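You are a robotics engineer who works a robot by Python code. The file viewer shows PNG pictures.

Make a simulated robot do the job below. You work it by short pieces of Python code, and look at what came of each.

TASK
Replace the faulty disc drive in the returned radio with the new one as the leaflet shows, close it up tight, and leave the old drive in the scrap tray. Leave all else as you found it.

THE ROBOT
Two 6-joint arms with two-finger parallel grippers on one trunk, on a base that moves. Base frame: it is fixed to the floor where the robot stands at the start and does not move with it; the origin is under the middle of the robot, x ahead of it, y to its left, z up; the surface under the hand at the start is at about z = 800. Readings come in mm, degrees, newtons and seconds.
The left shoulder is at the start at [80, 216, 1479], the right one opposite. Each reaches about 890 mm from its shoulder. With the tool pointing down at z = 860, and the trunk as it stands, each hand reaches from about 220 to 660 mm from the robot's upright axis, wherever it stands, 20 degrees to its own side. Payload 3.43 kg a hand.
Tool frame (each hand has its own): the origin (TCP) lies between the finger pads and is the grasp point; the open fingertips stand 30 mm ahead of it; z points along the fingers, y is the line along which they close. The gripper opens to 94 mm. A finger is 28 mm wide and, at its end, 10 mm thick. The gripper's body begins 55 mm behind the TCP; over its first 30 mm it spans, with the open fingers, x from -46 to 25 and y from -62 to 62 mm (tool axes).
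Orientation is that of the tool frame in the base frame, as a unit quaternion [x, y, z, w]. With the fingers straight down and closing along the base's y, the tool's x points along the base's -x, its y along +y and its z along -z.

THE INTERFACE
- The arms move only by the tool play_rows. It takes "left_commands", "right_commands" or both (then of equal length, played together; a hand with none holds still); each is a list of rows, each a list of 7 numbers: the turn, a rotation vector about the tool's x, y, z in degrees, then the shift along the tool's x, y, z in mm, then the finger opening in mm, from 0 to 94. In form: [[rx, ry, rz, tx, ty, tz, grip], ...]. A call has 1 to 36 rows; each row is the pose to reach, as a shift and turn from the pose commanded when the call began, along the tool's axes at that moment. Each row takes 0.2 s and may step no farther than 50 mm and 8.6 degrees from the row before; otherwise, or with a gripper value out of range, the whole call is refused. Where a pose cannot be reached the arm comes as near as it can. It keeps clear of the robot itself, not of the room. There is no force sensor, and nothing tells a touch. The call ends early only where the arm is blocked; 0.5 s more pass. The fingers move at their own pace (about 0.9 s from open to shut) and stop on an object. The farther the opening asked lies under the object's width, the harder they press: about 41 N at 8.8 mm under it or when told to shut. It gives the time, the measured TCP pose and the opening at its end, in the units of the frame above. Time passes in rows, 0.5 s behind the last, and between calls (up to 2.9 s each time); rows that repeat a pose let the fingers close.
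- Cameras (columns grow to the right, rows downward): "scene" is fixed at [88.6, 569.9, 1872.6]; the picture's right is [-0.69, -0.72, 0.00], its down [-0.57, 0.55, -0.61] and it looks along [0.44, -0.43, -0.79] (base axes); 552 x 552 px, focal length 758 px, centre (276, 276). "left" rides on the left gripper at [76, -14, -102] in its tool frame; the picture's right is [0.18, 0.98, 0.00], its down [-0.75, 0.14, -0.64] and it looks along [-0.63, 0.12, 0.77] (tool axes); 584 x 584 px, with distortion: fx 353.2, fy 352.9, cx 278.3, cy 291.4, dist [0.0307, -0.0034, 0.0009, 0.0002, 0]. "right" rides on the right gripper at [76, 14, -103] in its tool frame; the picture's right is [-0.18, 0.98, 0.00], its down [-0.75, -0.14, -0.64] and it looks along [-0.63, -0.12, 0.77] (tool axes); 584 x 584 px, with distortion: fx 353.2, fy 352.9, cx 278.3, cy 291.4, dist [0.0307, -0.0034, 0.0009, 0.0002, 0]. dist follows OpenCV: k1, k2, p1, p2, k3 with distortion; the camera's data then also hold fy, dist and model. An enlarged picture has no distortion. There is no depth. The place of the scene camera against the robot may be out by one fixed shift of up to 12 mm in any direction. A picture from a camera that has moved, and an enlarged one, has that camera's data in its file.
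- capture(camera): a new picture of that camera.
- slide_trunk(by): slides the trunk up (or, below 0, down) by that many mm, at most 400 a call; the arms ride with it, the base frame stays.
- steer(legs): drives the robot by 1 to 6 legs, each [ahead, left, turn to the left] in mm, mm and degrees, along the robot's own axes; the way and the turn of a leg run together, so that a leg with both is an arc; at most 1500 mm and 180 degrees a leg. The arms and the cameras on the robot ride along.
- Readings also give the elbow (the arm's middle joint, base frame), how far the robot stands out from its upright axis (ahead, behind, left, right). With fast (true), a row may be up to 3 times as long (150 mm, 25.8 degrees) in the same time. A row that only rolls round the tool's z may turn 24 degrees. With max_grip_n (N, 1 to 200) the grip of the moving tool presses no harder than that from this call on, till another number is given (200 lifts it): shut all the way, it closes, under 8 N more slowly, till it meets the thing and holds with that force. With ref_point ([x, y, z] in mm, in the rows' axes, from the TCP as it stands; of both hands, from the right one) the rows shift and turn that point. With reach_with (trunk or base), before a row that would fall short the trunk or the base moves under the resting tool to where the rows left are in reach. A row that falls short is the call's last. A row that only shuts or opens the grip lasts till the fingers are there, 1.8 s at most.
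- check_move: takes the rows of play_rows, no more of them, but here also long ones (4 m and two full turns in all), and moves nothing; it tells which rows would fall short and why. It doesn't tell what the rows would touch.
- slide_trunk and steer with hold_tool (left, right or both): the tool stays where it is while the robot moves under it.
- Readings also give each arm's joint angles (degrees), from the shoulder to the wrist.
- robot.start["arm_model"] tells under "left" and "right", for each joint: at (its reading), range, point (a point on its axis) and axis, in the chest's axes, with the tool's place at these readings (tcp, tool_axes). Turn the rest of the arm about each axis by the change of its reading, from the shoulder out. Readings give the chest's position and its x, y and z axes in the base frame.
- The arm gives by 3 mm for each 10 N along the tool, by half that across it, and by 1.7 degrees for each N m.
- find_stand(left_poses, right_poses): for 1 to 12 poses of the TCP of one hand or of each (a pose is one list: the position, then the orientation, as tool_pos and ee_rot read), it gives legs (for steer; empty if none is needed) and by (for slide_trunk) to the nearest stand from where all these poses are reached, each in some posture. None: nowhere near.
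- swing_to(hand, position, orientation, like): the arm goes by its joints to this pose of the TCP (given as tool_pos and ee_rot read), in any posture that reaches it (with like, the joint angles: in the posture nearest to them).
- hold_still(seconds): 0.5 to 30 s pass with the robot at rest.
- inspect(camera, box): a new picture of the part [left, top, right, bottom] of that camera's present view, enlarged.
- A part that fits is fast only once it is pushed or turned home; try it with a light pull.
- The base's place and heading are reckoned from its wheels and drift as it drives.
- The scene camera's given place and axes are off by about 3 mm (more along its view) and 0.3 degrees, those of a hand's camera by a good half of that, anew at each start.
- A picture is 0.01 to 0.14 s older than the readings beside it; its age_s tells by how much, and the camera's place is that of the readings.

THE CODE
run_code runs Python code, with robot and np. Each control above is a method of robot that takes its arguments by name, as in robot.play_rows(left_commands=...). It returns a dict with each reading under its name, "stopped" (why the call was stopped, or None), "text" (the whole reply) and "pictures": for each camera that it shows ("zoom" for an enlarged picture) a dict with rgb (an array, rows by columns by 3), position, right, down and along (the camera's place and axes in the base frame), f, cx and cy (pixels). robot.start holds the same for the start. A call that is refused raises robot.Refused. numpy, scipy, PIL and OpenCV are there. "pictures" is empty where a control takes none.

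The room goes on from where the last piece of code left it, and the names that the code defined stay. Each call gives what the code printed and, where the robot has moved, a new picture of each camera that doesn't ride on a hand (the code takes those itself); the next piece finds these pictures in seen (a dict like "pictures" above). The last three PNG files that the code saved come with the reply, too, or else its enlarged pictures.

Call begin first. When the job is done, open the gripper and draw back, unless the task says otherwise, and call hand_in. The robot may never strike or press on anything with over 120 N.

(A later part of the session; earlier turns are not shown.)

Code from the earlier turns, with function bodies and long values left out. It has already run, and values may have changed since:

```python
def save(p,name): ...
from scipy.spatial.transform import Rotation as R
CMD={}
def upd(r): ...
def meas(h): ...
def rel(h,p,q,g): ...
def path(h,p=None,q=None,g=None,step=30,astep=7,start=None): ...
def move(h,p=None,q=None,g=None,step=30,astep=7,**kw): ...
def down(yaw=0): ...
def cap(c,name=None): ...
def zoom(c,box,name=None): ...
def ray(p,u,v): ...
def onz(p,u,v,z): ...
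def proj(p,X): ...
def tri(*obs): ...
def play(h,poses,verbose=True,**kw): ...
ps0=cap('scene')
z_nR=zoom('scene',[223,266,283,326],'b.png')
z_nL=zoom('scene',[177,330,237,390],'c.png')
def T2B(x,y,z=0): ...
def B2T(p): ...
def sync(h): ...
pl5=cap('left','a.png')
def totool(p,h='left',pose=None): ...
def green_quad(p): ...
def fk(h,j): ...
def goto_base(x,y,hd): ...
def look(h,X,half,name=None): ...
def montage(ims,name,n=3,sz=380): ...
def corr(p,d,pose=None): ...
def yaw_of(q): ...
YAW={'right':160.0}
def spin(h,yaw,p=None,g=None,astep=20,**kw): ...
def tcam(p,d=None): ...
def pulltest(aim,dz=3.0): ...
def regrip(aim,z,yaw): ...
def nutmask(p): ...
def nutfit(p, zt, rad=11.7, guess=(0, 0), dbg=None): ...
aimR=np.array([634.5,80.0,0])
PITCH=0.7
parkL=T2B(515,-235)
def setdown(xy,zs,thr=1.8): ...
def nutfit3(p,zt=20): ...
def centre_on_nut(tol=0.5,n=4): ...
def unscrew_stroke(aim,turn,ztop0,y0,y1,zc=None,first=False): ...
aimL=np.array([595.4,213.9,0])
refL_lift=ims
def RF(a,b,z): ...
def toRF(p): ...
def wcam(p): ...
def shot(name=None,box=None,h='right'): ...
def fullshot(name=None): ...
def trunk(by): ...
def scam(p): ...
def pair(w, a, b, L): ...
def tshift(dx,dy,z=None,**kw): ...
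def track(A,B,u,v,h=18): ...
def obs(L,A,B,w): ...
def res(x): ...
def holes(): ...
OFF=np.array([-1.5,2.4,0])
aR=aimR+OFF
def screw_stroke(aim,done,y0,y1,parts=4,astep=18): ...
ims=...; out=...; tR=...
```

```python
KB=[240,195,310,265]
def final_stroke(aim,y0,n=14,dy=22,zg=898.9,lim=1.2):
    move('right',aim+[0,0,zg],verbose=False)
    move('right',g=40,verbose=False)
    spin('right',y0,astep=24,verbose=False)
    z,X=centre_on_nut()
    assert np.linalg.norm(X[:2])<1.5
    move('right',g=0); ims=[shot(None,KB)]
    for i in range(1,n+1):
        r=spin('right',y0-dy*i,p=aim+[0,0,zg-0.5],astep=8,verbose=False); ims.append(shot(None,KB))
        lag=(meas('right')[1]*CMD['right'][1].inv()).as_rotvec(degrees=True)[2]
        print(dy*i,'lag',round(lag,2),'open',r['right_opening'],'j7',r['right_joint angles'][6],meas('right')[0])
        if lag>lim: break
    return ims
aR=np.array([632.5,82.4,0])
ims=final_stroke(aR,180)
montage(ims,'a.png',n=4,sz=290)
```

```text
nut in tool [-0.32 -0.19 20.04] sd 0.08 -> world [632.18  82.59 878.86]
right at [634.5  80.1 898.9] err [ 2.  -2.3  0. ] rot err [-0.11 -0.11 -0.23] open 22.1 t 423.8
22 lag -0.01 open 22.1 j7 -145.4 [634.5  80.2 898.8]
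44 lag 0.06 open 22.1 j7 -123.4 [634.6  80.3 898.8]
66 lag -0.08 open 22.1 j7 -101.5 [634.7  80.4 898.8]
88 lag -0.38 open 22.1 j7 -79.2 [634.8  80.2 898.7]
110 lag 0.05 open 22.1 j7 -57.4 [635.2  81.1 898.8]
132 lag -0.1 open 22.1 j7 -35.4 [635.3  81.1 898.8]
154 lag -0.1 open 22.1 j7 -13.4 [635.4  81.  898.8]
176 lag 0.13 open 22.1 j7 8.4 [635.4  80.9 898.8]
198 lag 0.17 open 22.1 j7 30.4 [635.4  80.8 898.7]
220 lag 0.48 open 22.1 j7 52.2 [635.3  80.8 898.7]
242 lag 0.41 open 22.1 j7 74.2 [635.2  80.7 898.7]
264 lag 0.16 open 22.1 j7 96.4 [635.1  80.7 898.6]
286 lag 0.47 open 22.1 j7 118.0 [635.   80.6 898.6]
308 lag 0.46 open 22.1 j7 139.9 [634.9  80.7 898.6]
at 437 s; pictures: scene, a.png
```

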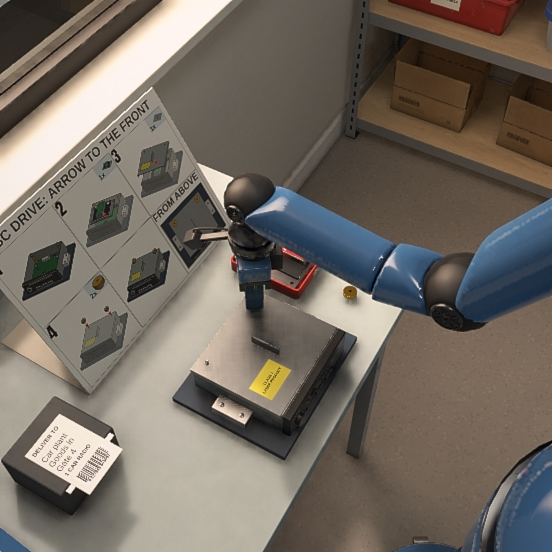

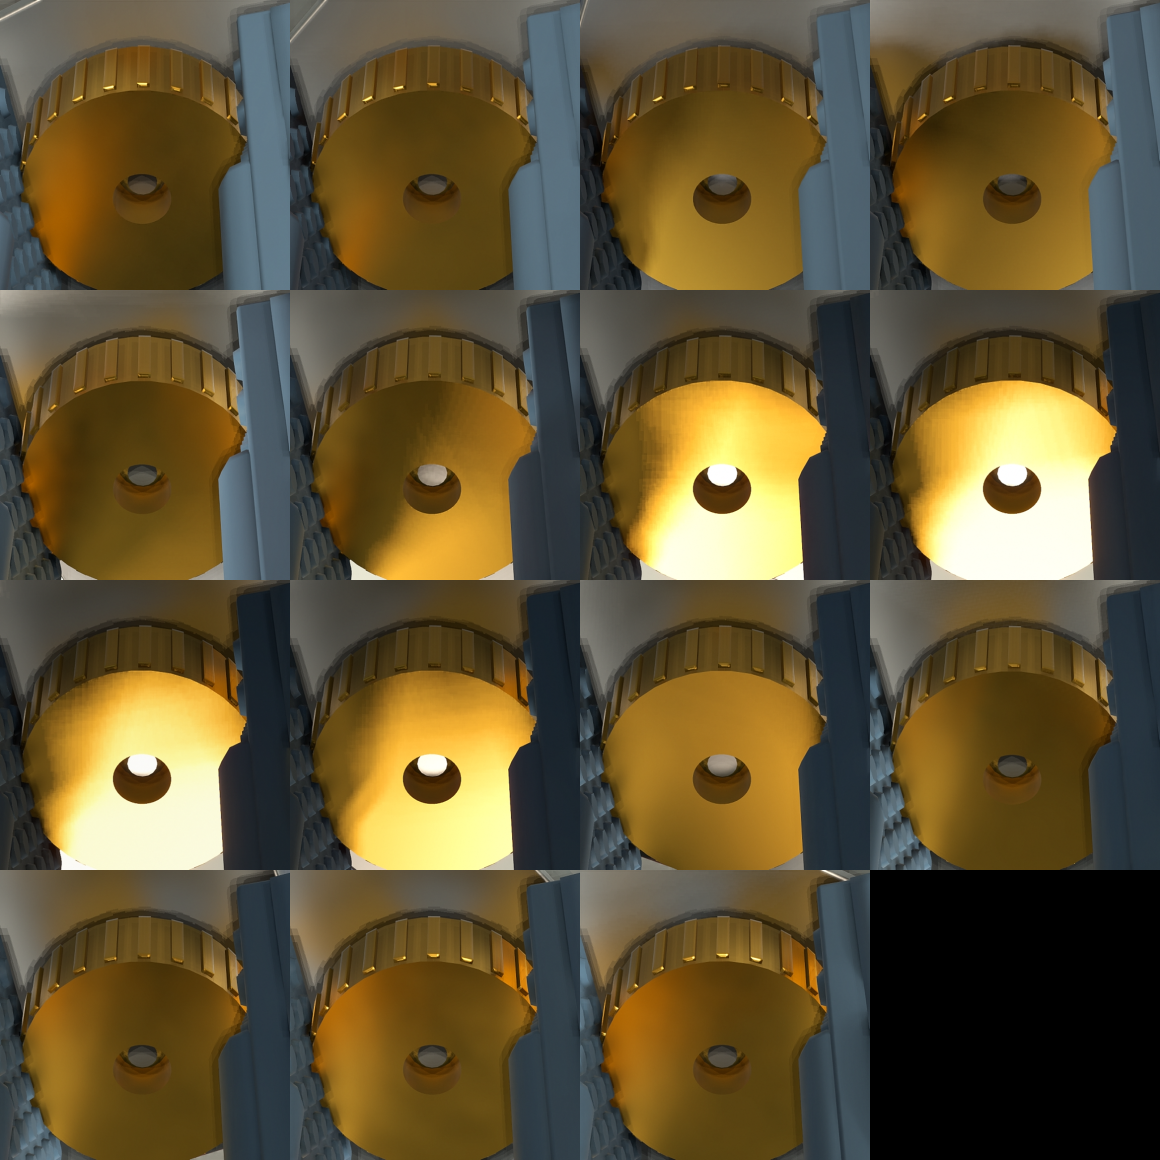

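```python
ims=final_stroke(aR,180,n=7,dy=11,lim=1.5)
montage(ims,'a.png',n=4,sz=290)
```

```text
nut in tool [ 0.2   0.09 20.88] sd 0.08 -> world [632.7   82.31 878.02]
right at [632.4  80.1 898.6] err [-0.1 -2.3 -0.3] rot err [ 0.11  0.11 -0.23] open 22.7 t 443.3
11 lag 0.67 open 22.6 j7 -157.3 [632.6  80.3 898.7]
22 lag 0.68 open 22.7 j7 -146.2 [632.8  80.3 898.7]
33 lag 0.73 open 22.5 j7 -135.1 [632.9  80.5 898.6]
44 lag 0.21 open 22.8 j7 -123.7 [632.9  80.6 898.6]
55 lag 0.23 open 22.5 j7 -112.7 [633.6  80.4 898.5]
66 lag 0.24 open 22.4 j7 -101.8 [633.7  80.4 898.4]
77 lag 0.24 open 22.9 j7 -90.6 [634.1  79.9 898.5]
at 449 s; pictures: scene, a.png
```

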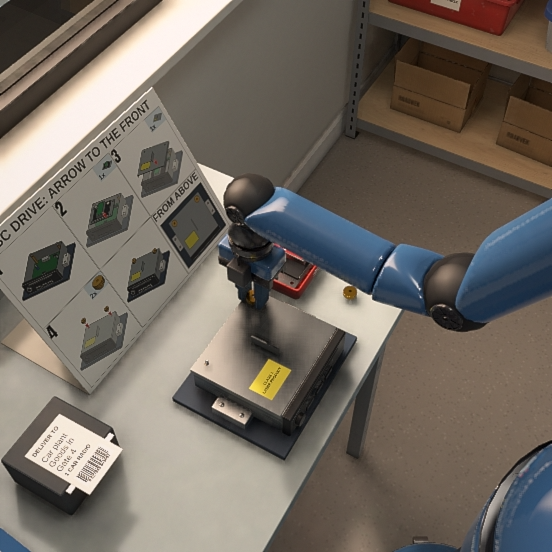

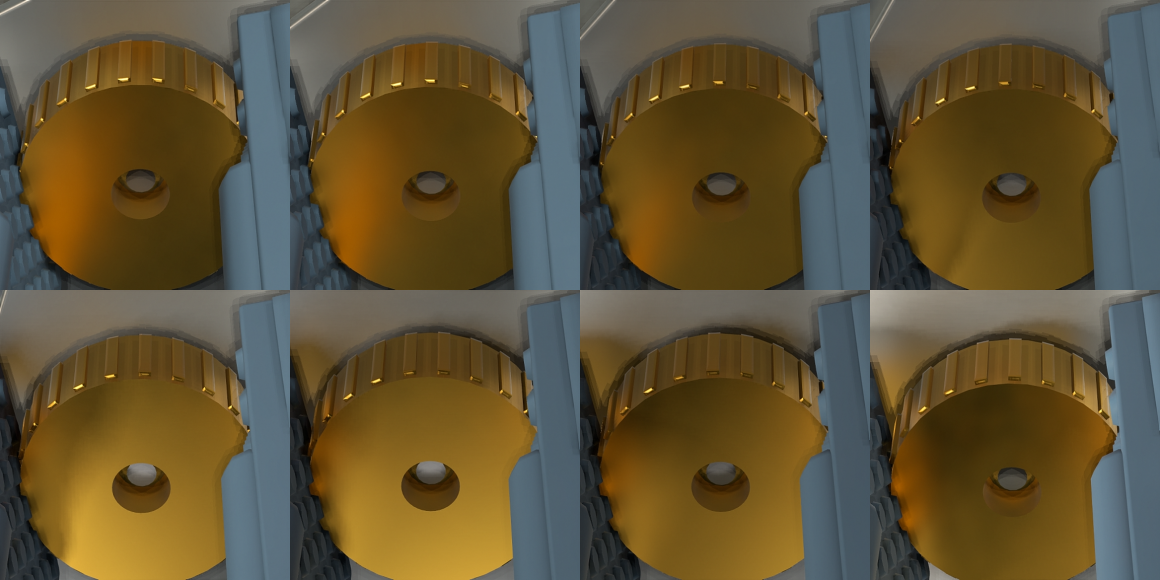

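```python
d,zc=pulltest(aR,dz=4.0)
move('right',aR+[0,0,898.9],verbose=False)
move('right',g=40)
move('right',aR+[0,0,945],step=15)
spin('right',125,p=parkL+OFF+[0,0,945],astep=8)
zR2=zoom('scene',[223,266,283,326])
montage([z_nR,zR2],'a.png',n=2,sz=552)
print('nut top',track(z_nR,zR2,280,272,h=30), 'tip',track(z_nR,zR2,280,280,h=8))
move('right',parkL+OFF+[0,0,852],step=20,g=40)
z,X=centre_on_nut(tol=0.7,n=2); save(z,'b.png')
```

```text
pull: rose 0.0 of 4.0
right at [635.2  79.8 899.9] err [ 2.7 -2.6  1. ] rot err [-0.16 -0.02  0.07] open 39.8 t 450.8
right at [635.1  79.6 946.1] err [ 2.6 -2.8  1.1] rot err [-0.14 -0.18  0.07] open 39.8 t 452.0
right at [561.5 -80.2 945.3] err [ 2.6  -2.57  0.3 ] rot err [-0.05 -0.1   0.08] open 39.8 t 453.8
nut top (array([-0.03,  0.08]), np.float32(0.99532884)) tip (array([ 0.02, -0.36]), np.float32(0.99130625))
right at [560.4 -79.9 853.3] err [ 1.5  -2.27  1.3 ] rot err [-0.05 -0.1   0.08] open 39.8 t 455.2
  nut in tool [-0.95  0.1  37.7 ] sd 0.06 -> world [558.27 -76.91 814.3 ]
  nut in tool [ 0.41 -0.48 37.59] sd 0.08 -> world [558.97 -77.05 814.41]
at 456 s; pictures: scene, a.png, b.png
```

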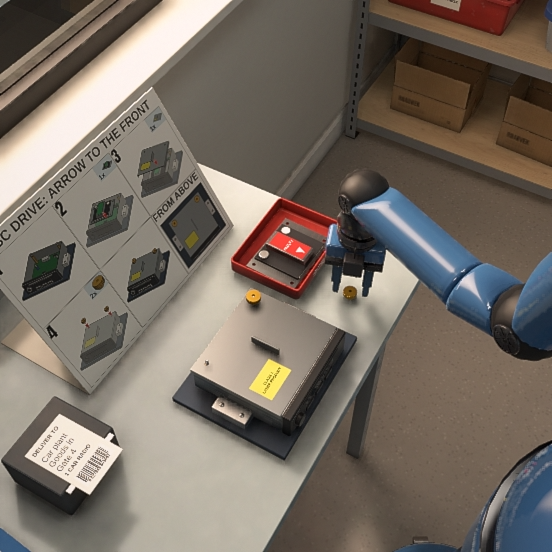

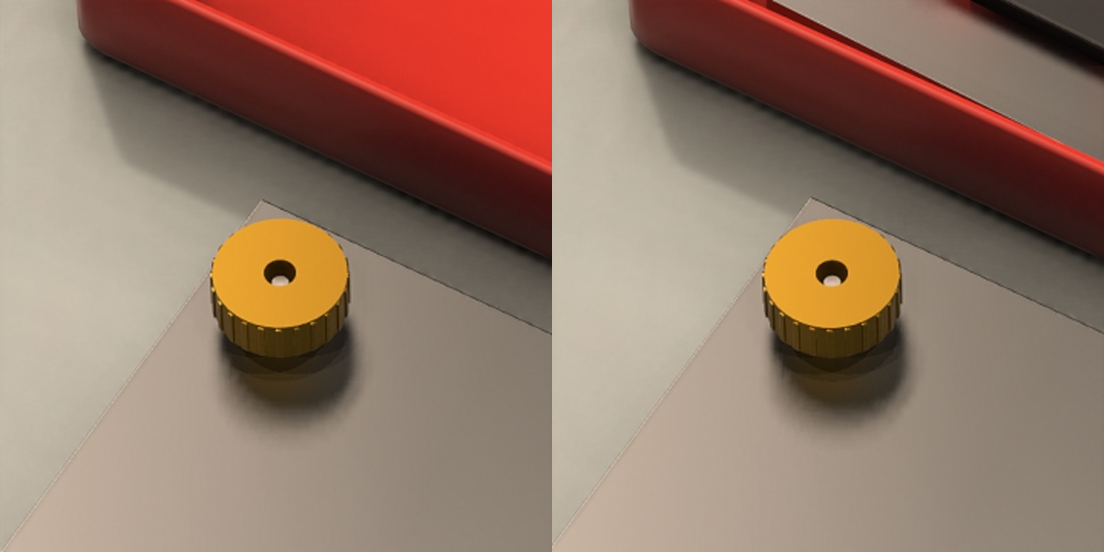

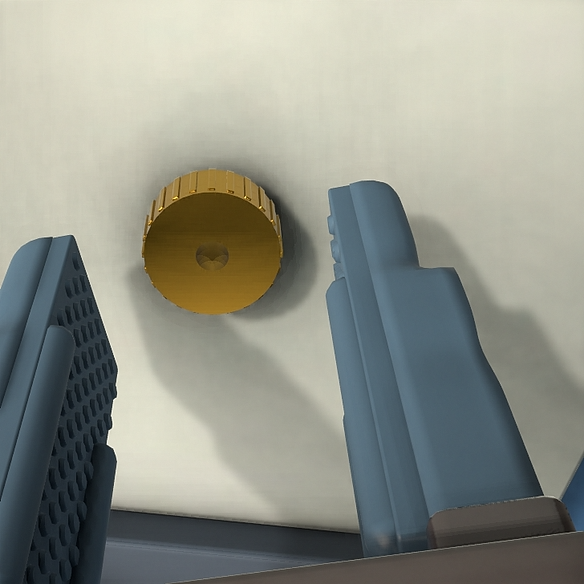

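```python
tshift(0,0,834.2,step=6)
z,X=centre_on_nut(tol=0.5,n=4)
move('right',g=0)
play('right',[tuple(CMD['right'])]*2)
tshift(0,0,945,step=20)
aL=aimL+np.array([-1.8,2.4,0])
spin('right',195,p=aL+[0,0,945],astep=8)
move('right',aL+[0,0,940],step=3)
a=shot('a.png'); save(refL_lift[3],'b.png')
for n,uv in dict(stud=(222,190),nut=(214,314)).items(): print(n,track(refL_lift[3],a,*uv,h=16))
zz1=shot('c.png',[240,165,310,265])
```

```text
right at [559.7 -80.2 835.1] err [ 1.36 -3.21  0.9 ] rot err [-0.05 -0.1   0.08] open 39.8 t 456.7
  nut in tool [ 1.5  -0.16 18.25] sd 0.06 -> world [559.32 -78.12 815.95]
  nut in tool [-0.4   0.2  18.92] sd 0.07 -> world [558.83 -77.8  815.28]
right at [560.9 -80.4 834.6] err [ 1.68 -2.39  0.4 ] rot err [-0.05 -0.1   0.08] open 22.4 t 458.2
right at [560.8 -80.4 834.6] err [ 1.58 -2.39  0.4 ] rot err [-0.05 -0.1   0.08] open 22.4 t 458.7
right at [560.4 -80.2 945.5] err [ 1.18 -2.19  0.5 ] rot err [-0.05 -0.1   0.08] open 22.4 t 460.5
right at [595.1 214.  945.4] err [ 1.5 -2.3  0.4] rot err [-0.31 -0.27 -0.07] open 22.4 t 463.0
right at [595.7 213.5 940.4] err [ 2.1 -2.8  0.4] rot err [-0.31 -0.27 -0.18] open 22.4 t 463.7
stud (array([-9.17, -3.09]), np.float32(0.97419715))
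nut (array([1.18, 4.16]), np.float32(0.9560828))
at 464 s; pictures: scene, a.png, b.png, c.png
```

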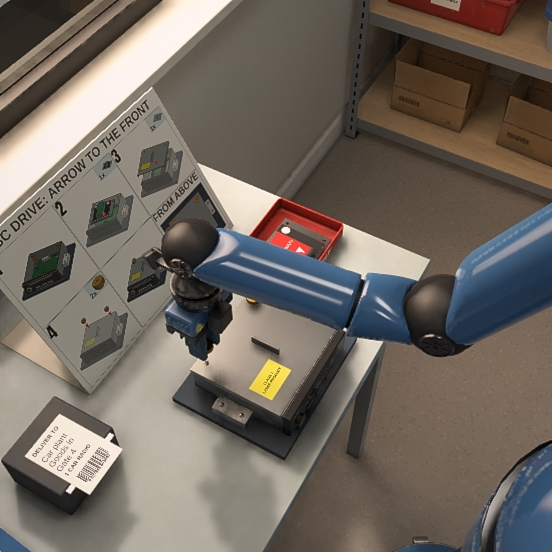

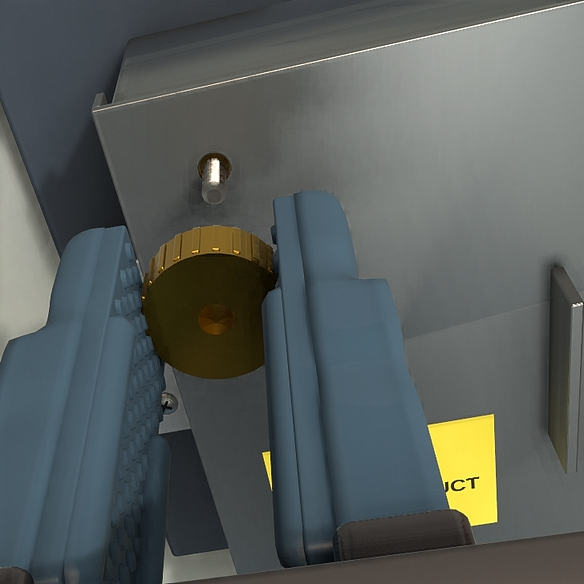

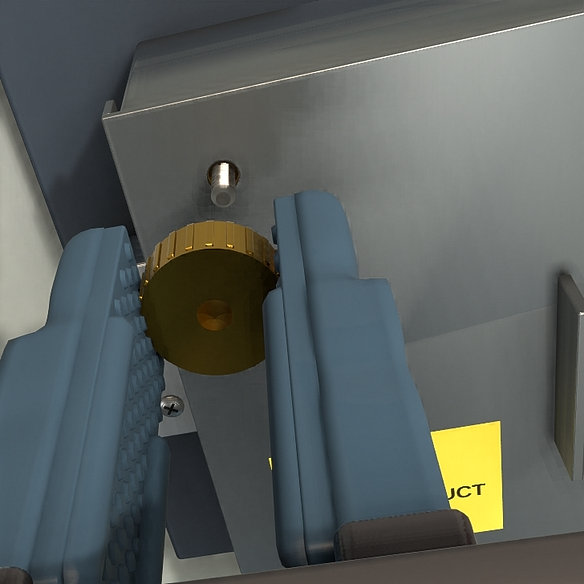

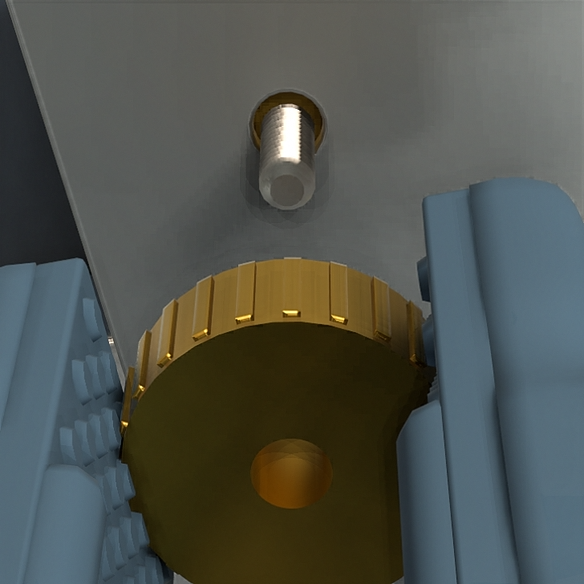

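```python
w=tcam(zz1); st=onz(w,287,190,64); nu=onz(w,291,474,19); print(st,nu)
d=st-nu; d[2]=0
aL=aL+CMD['right'][1].apply(d); aL[2]=0; print(aL)
ims=[]
move('right',aL+[0,0,922],step=6); ims.append(shot())
for z in (915,910,907,904,902,900,898.5):
    move('right',aL+[0,0,z],step=2.5); ims.append(shot())
    if meas('right')[0][2]-z>2.5: break
montage(ims[:3]+ims[-3:],'a.png')
```

```text
[-0.95 -0.75 64.  ] [-1.16  0.07 19.  ]
[593.59 217.15   0.  ]
right at [596.2 216.2 922.2] err [ 2.61 -0.95  0.2 ] rot err [-0.31 -0.27 -0.18] open 22.4 t 465.1
right at [596.9 215.9 915.1] err [ 3.31 -1.25  0.1 ] rot err [-0.31 -0.27 -0.18] open 22.4 t 466.2
right at [595.7 215.9 910.5] err [ 2.11 -1.25  0.5 ] rot err [-0.31 -0.27 -0.18] open 22.4 t 467.2
right at [596.1 215.  907. ] err [ 2.51 -2.15  0.  ] rot err [-0.31 -0.27 -0.18] open 22.4 t 468.0
right at [595.6 215.6 903.6] err [ 2.01 -1.55 -0.4 ] rot err [-0.31 -0.27 -0.18] open 22.4 t 468.7
right at [596.9 214.3 901.5] err [ 3.31 -2.85 -0.5 ] rot err [-0.21 -0.14 -0.18] open 22.4 t 469.2
right at [596.8 214.3 901.5] err [ 3.21 -2.85  1.5 ] rot err [-0.31 -0.27 -0.18] open 22.4 t 469.6
right at [596.8 214.3 901.5] err [ 3.21 -2.85  3.  ] rot err [-0.45 -0.06 -0.3 ] open 22.4 t 470.2
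at 470 s; pictures: scene, a.png
```

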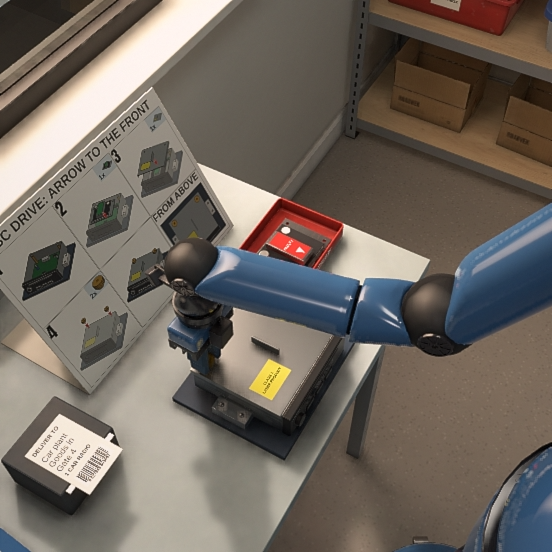

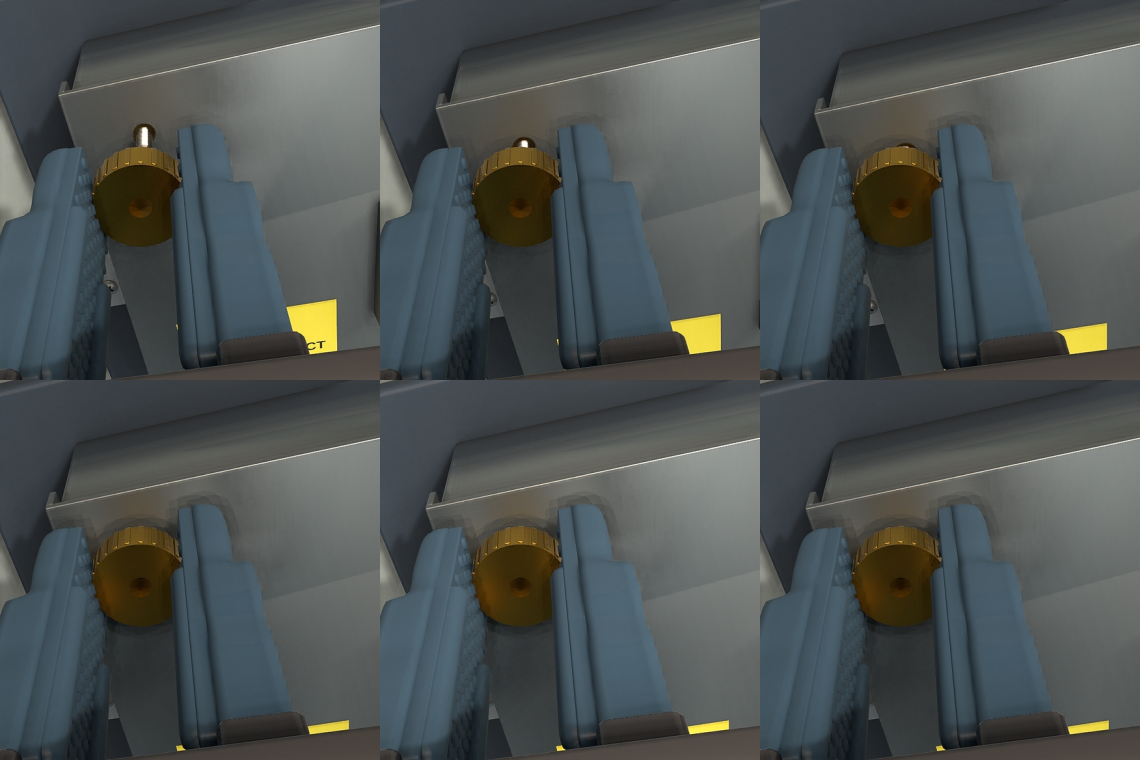

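```python
aL=np.array([593.5,216.5,0]); ims=[]
for f in (0.25,0.5,0.75,1):
    spin('right',195-320*f,p=aL+[0,0,899.3-0.6*f],astep=15)
d,zc=pulltest(aL,dz=5.5)
out=[shot()]
tL=320
if d<1.0:
    for i in range(3):
        ims=screw_stroke(aL,tL,195,-125,parts=2); tL+=320; out+=ims[1:]; print('turned',tL)
montage(out,'a.png')
```

```text
right at [595.5 212.8 901.6] err [ 2.   -3.7   2.45] rot err [-0.54 -0.2  -0.09] open 22.4 t 471.7
right at [593.2 214.1 901.2] err [-0.3 -2.4  2.2] rot err [-0.25  0.04  0.02] open 22.4 t 473.2
right at [594.8 214.8 902.4] err [ 1.3  -1.7   3.55] rot err [0.09 0.21 0.44] open 22.4 t 474.8
right at [595.  215.5 901.3] err [ 1.5 -1.   2.6] rot err [-0.05 -0.15  0.28] open 22.4 t 476.3
pull: rose 0.0 of 5.5
  nut in tool [-1.52  0.02 20.78] sd 0.07 -> world [592.03 216.09 880.  ]
  nut in tool [ 0.65 -0.24 20.34] sd 0.09 -> world [592.74 216.53 880.44]
  nut in tool [ 0.76 -0.09 20.16] sd 0.08 -> world [593.4  216.77 880.62]
  nut in tool [-0.55  0.6  19.73] sd 0.08 -> world [592.95 216.02 881.05]
right at [595.  215.  901.2] err [ 1.67 -1.75  0.42] rot err [-0.08 -0.24 -0.3 ] open 22.8 t 483.5
right at [594.6 214.7 900.8] err [ 1.1  -1.8   0.82] rot err [0.04 0.25 0.02] open 22.8 t 486.2
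right at [595.6 214.9 899.2] err [ 2.1  -1.6  -0.48] rot err [0.1  0.05 0.03] open 22.8 t 488.4
turned 640
  nut in tool [-0.81  0.62 20.59] sd 0.09 -> world [592.88 215.69 879.57]
  nut in tool [ 0.19  0.28 19.98] sd 0.09 -> world [593.2  215.55 880.17]
right at [593.  214.4 900. ] err [ 0.06 -1.37 -0.16] rot err [ 0.08  0.24 -0.05] open 22.5 t 494.0
right at [595.1 215.2 899.5] err [ 1.6  -1.3   0.14] rot err [ 0.03 -0.11  0.02] open 22.5 t 496.3
right at [594.7 213.8 899.5] err [ 1.2  -2.7   0.44] rot err [-0.36  0.2   0.03] open 22.5 t 498.5
turned 960
  nut in tool [-0.13  0.02 19.68] sd 0.09 -> world [593.38 216.45 879.85]
right at [595.3 213.9 899.3] err [ 1.8  -2.6  -0.23] rot err [-0.1  -0.13 -0.05] open 22.1 t 504.5
right at [595.5 214.4 898.8] err [ 2.   -2.1   0.07] rot err [-0.03  0.11 -0.34] open 22.1 t 506.8
right at [595.4 214.1 898.5] err [ 1.9  -2.4   0.07] rot err [ 0.05  0.15 -0.33] open 22.1 t 509.4
turned 1280
at 509 s; pictures: scene, a.png
```

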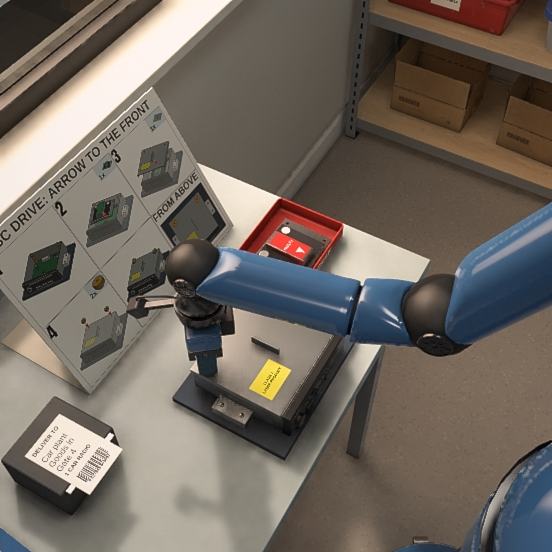

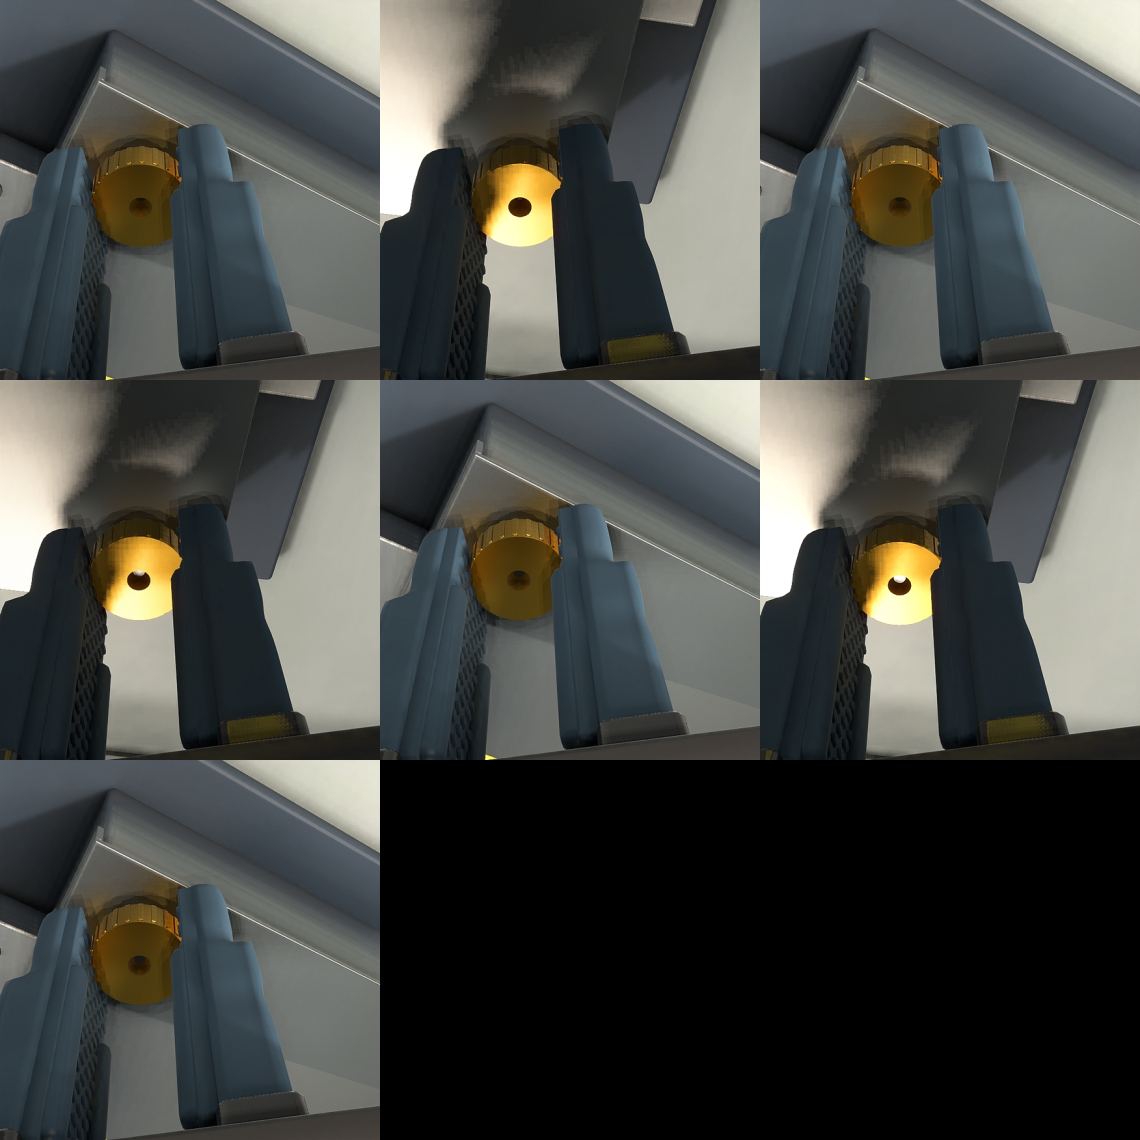

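```python
ims=final_stroke(aL,195,n=14,dy=22,lim=1.5)
montage(ims,'a.png',n=4,sz=290)
```

```text
nut in tool [ 0.03 -0.45 20.32] sd 0.08 -> world [593.41 216.94 878.58]
right at [596.2 214.5 899.5] err [ 2.7 -2.   0.6] rot err [0.1  0.13 0.06] open 22.8 t 516.1
22 lag -0.34 open 22.8 j7 -143.7 [596.2 214.5 899.5]
44 lag -0.07 open 22.8 j7 -122.1 [596.1 214.4 899.4]
66 lag 0.07 open 22.8 j7 -100.1 [596.1 214.4 899.4]
88 lag -0.17 open 22.8 j7 -78.1 [596.1 214.4 899.3]
110 lag -0.03 open 22.8 j7 -56.1 [596.  214.4 899.3]
132 lag 0.09 open 22.8 j7 -34.0 [595.  214.2 898.5]
154 lag -0.14 open 22.8 j7 -11.9 [595.  214.3 898.5]
176 lag 0.23 open 22.8 j7 9.7 [595.  214.3 898.5]
198 lag 0.02 open 22.8 j7 31.9 [595.  214.3 898.5]
220 lag 0.04 open 22.8 j7 53.8 [595.1 214.3 898.4]
242 lag 0.23 open 22.8 j7 75.7 [595.2 214.3 898.5]
264 lag 0.03 open 22.4 j7 97.8 [595.1 213.6 899.4]
286 lag 0.03 open 22.4 j7 119.8 [594.9 213.6 899.4]
308 lag 0.16 open 22.3 j7 141.7 [594.8 213.9 899.3]
at 532 s; pictures: scene, a.png
```

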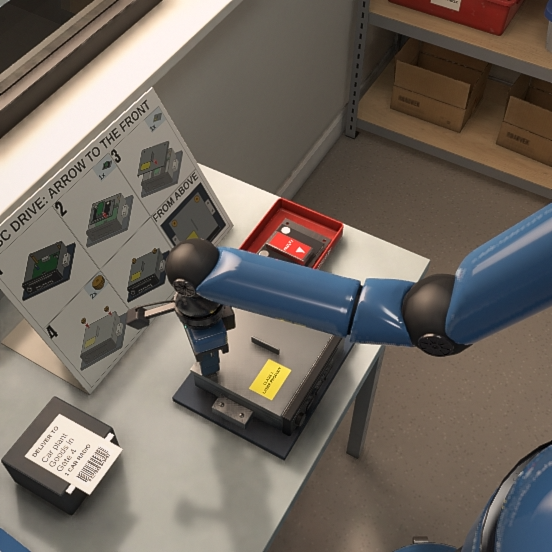

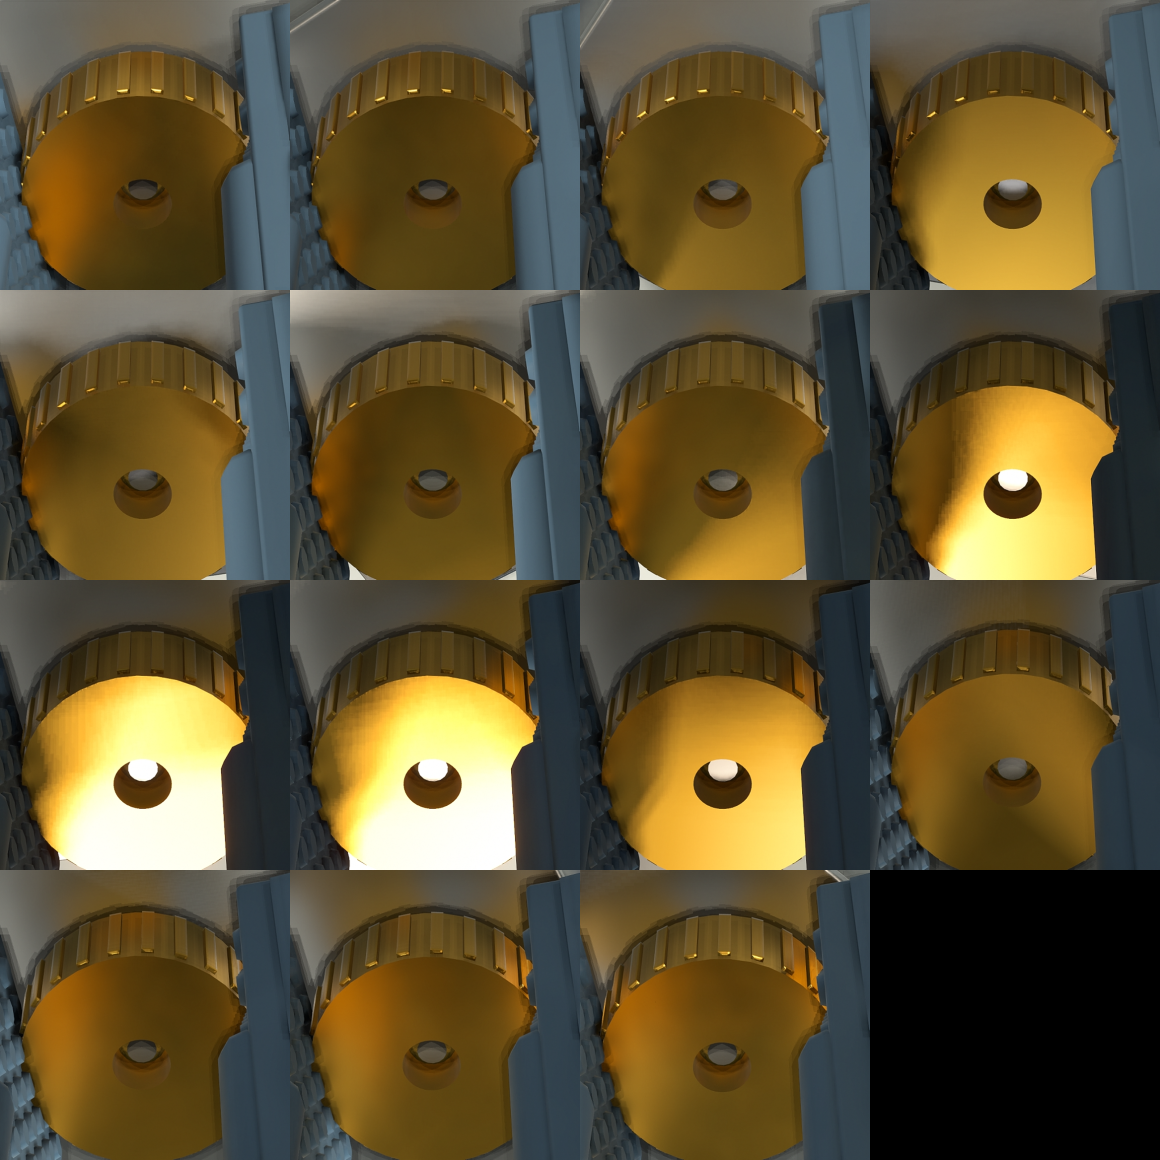

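```python
ims=final_stroke(aL,-113+16*18,n=7,dy=7,zg=898.0,lim=1.5)
montage(ims,'a.png',n=4,sz=290)
```

```text
nut in tool [ 0.21 -0.08 18.96] sd 0.08 -> world [593.71 216.56 879.04]
right at [594.7 213.8 897.9] err [ 1.2 -2.7 -0.1] rot err [ 0.    0.11 -0.16] open 22.6 t 536.2
7 lag 0.18 open 22.5 j7 -139.4 [594.8 213.8 897.8]
14 lag -0.0 open 22.4 j7 -132.2 [594.5 213.8 897.7]
21 lag 0.35 open 22.4 j7 -125.4 [594.6 213.8 897.6]
28 lag 0.59 open 22.4 j7 -118.7 [594.5 213.8 897.6]
35 lag 0.59 open 22.4 j7 -111.6 [594.5 213.9 897.6]
42 lag 0.59 open 22.5 j7 -104.6 [595.3 213.2 897.9]
49 lag 0.77 open 22.5 j7 -97.7 [595.3 213.3 897.9]
at 540 s; pictures: scene, a.png
```

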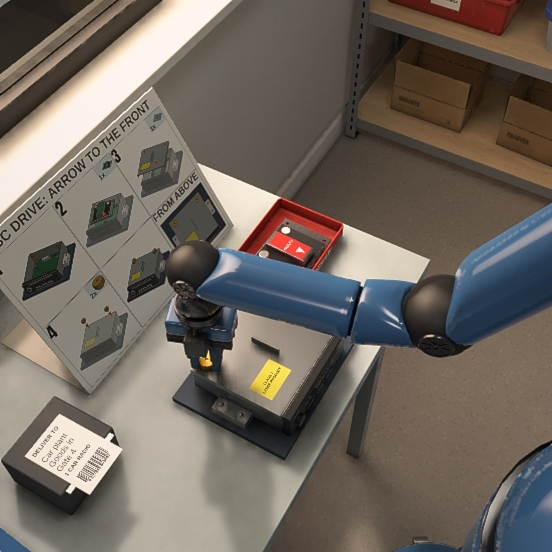

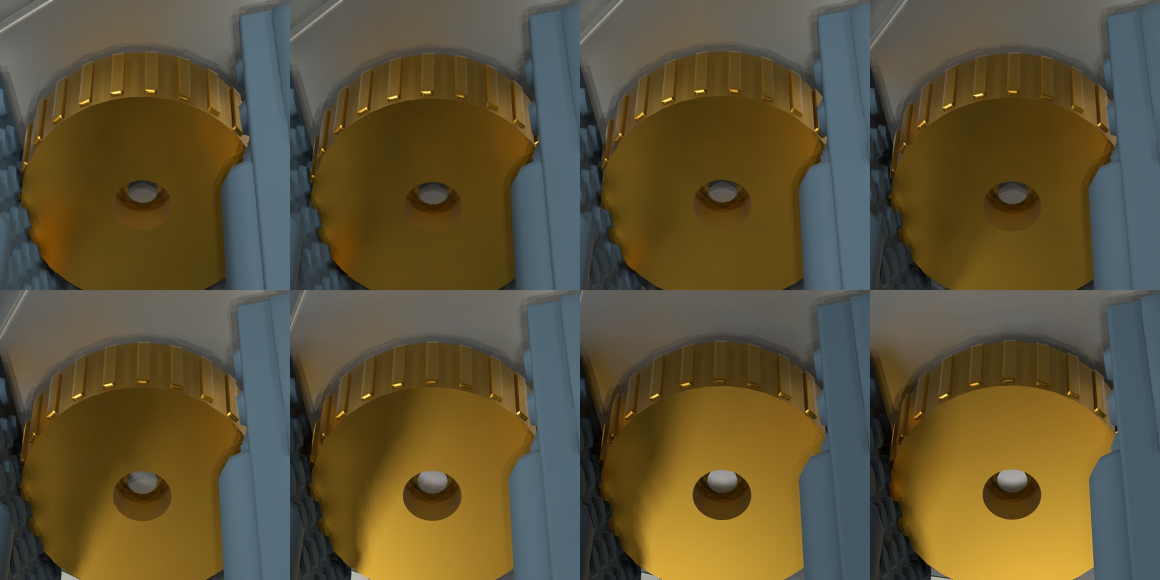

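```python
ims=[shot(None,KB)]
for i in range(1,8):
    r=spin('right',YAW['right']-7,astep=7,verbose=False); ims.append(shot(None,KB))
    lag=(meas('right')[1]*CMD['right'][1].inv()).as_rotvec(degrees=True)[2]
    print(7*i,'lag',round(lag,2),'open',r['right_opening'],meas('right')[0])
    if lag>1.2 or lag<0.35: break
montage(ims,'a.png',n=4,sz=290)
```

```text
7 lag 0.43 open 22.6 [595.2 213.4 897.9]
14 lag 0.33 open 22.6 [595.2 213.6 897.9]
at 541 s; pictures: scene, a.png
```

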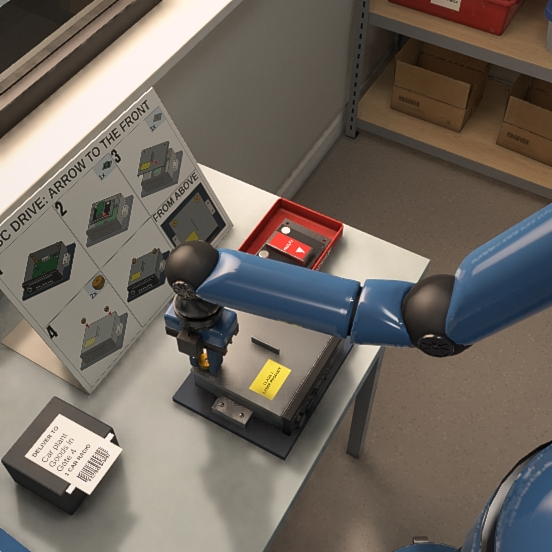

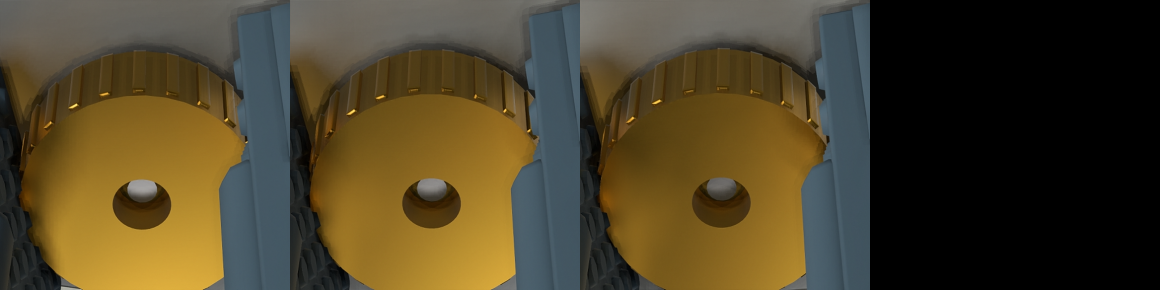

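```python
d,zc=pulltest(aL,dz=4.0)
move('right',aL+[0,0,898.5],verbose=False)
move('right',g=44)
move('right',aL+[0,0,965],step=15)
spin('right',16.4,astep=24)
move('right',RF(-20,0,975),g=94)
fin_h=fullshot('c.png')
move('right',T2B(470,-400,975),down(-15),step=40); YAW['right']=-15
move('right',T2B(330,-500,975),down(-45),step=40); YAW['right']=-45
zR2=zoom('scene',[223,266,283,326]); zL2=zoom('scene',[177,330,237,390])
montage([z_nR,zR2,z_nL,zL2],'a.png',n=2,sz=552)
print('R top',track(z_nR,zR2,280,272,h=30)); print('L top',track(z_nL,zL2,274,270,h=30))
zs=zoom('scene',[165,190,375,470],'b.png')
ps1=cap('scene')
for n,uv in dict(box=(60,440),box2=(75,500),leaf=(88,385),leaf2=(150,100),tray=(343,228),tray2=(235,262),fix=(286,452)).items(): print(n,track(ps0,ps1,*uv,h=9))
```

```text
pull: rose 0.0 of 4.0
right at [595.7 214.2 899.1] err [ 2.2 -2.3  0.6] rot err [-0.16 -0.03  0.02] open 43.7 t 542.6
right at [594.7 213.7 964.9] err [ 1.2 -2.8 -0.1] rot err [-0.16 -0.03  0.02] open 43.7 t 544.0
right at [594.6 213.7 965.2] err [ 1.1 -2.8  0.2] rot err [-0.19 -0.26 -0.42] open 43.7 t 545.2
right at [596.7 138.4 974.9] err [ 0.96 -2.97 -0.1 ] rot err [-0.18 -0.37 -0.07] open 94.2 t 546.3
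right at [ 564.2 -253.9  977. ] err [ 0.39 -2.87  2.  ] rot err [-0.16 -0.33 -0.17] open 94.2 t 548.9
right at [ 459.1 -388.9  974.3] err [ 1.36 -2.42 -0.7 ] rot err [ 0.02 -0.26  0.18] open 94.2 t 551.1
R top (array([-0.03,  0.08]), np.float32(0.99527097))
L top (array([-0.03,  0.08]), np.float32(0.997036))
box (array([ 0.01, -0.01]), np.float32(0.9974889))
box2 (array([ 0.06, -0.09]), np.float32(0.9988571))
leaf (array([-0.01, -0.02]), np.float32(0.9979924))
leaf2 (array([ 0.01, -0.02]), np.float32(0.99770933))
tray (array([ 0.01, -0.02]), np.float32(0.999212))
tray2 (array([-0.01, -0.02]), np.float32(0.9988739))
fix (array([-0.  , -0.02]), np.float32(0.997577))
at 551 s; pictures: scene, c.png, a.png, b.png
```

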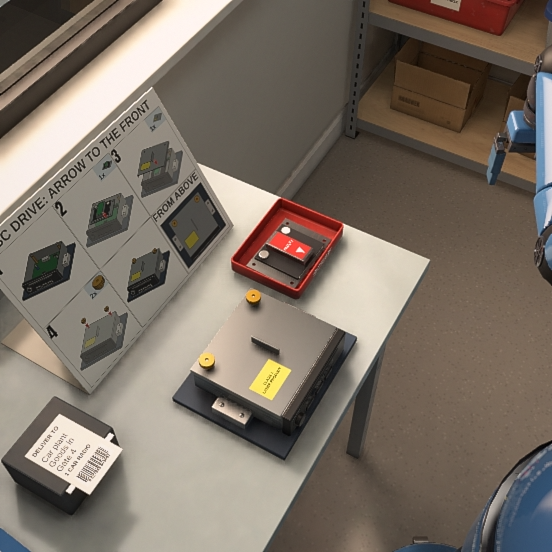

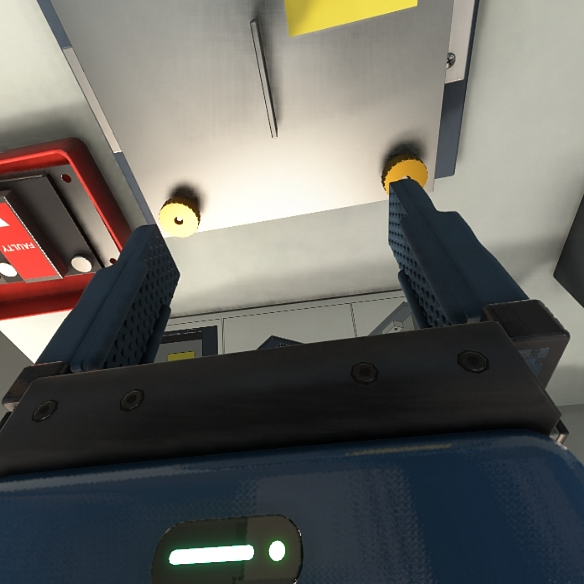

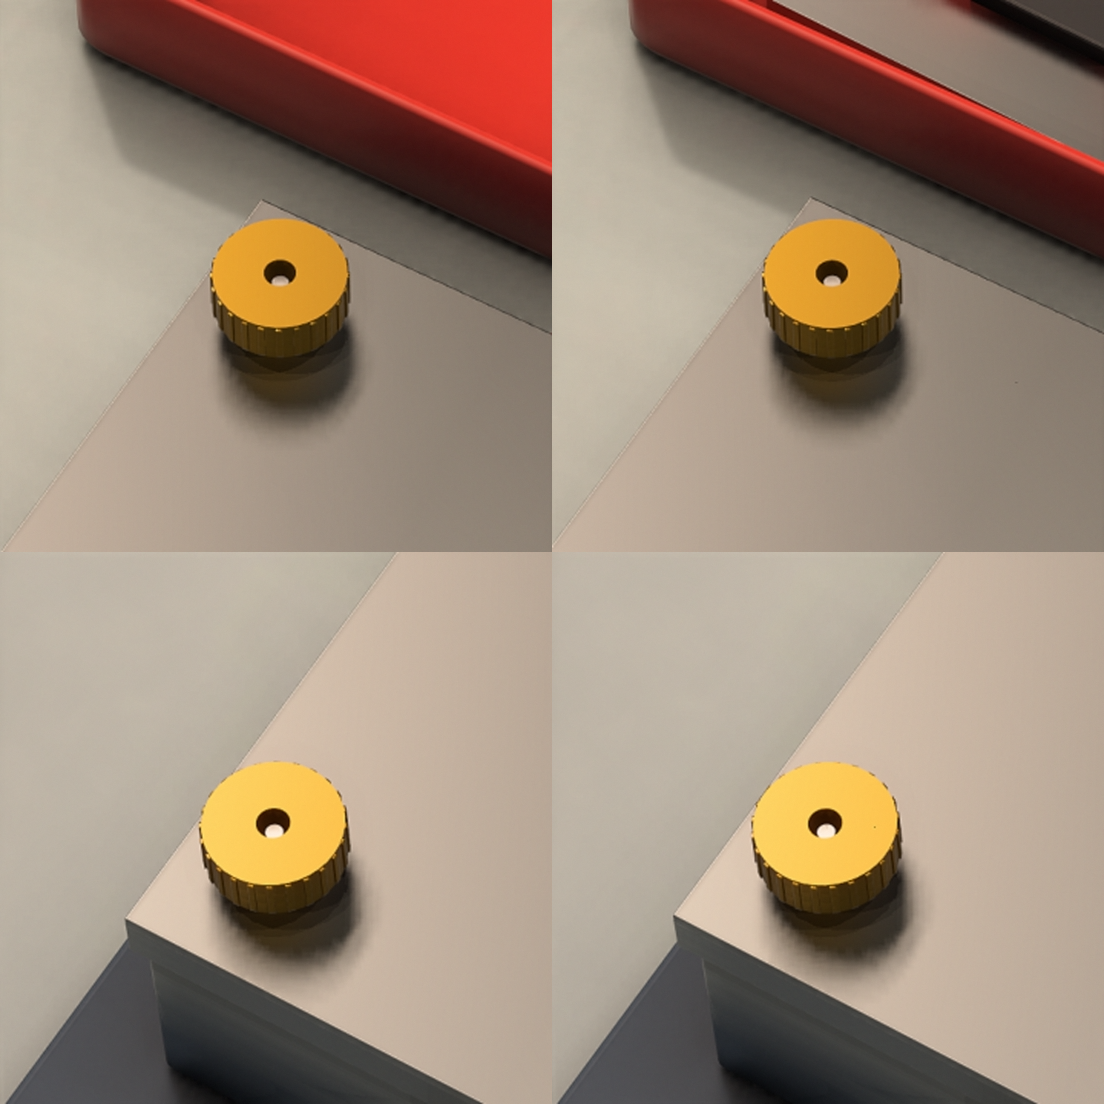

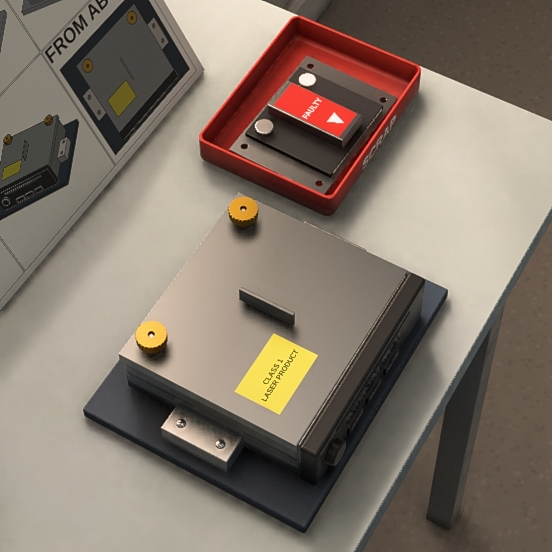

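```python
sync('left')
print(B2T(meas('left')[0]))
q=R.from_euler('z',16.4,degrees=True)*R.from_euler('y',-25,degrees=True)*down(0)
tgt=T2B(300,640,1000)
print(robot.check_move(left_commands=[rel('left',T2B(240,720,975),down(50),94),rel('left',tgt,q,94)])['text'])
move('left',T2B(240,720,975),down(50))
move('left',tgt,q)
pe=cap('left','a.png')
for n,X in dict(card=onz(pl5,501,138,800),man=onz(pl5,189,98,803),man2=onz(pl5,359,133,803),red=onz(pl5,400,210,850)).items(): print(n,B2T(X),proj(pe,X))
```

```text
[170.51 749.35 954.1 ]
every row is in reach
left at [ 26.  759.  976.1] err [-0.95  0.53  1.1 ] rot err [ 0.15 -0.06  0.16] open 94.0 t 553.9
left at [ 106.4  699.2 1000.5] err [-0.7   0.54  0.5 ] rot err [0.44 0.08 0.19] open 94.0 t 555.5
card [684.66 657.11 800.  ] [257.24 275.31]
man [682.26 385.99 803.  ] [ 74.65 249.98]
man2 [692.79 531.45 803.  ] [176.63 267.82]
red [737.71 571.28 850.  ] [198.34 309.44]
at 556 s; pictures: scene, a.png
```

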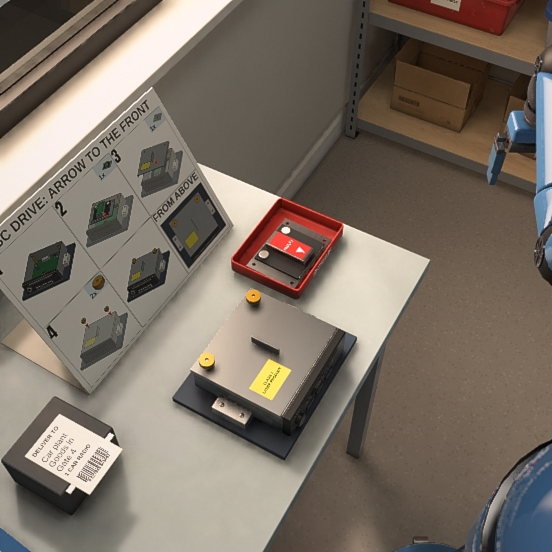

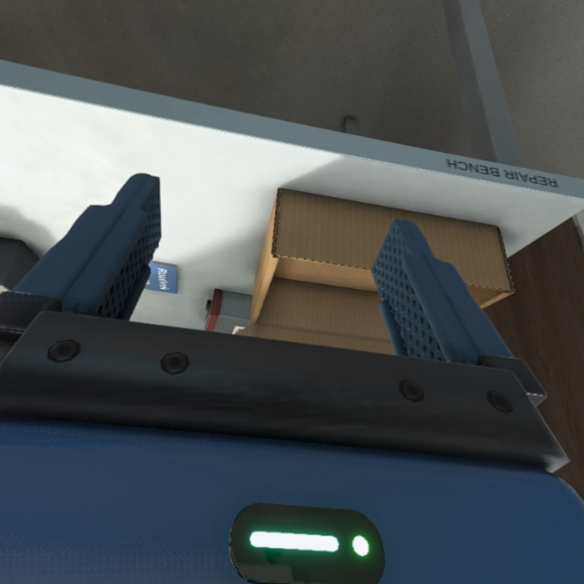

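Request:
hand_in()

```text
Handed in.
```

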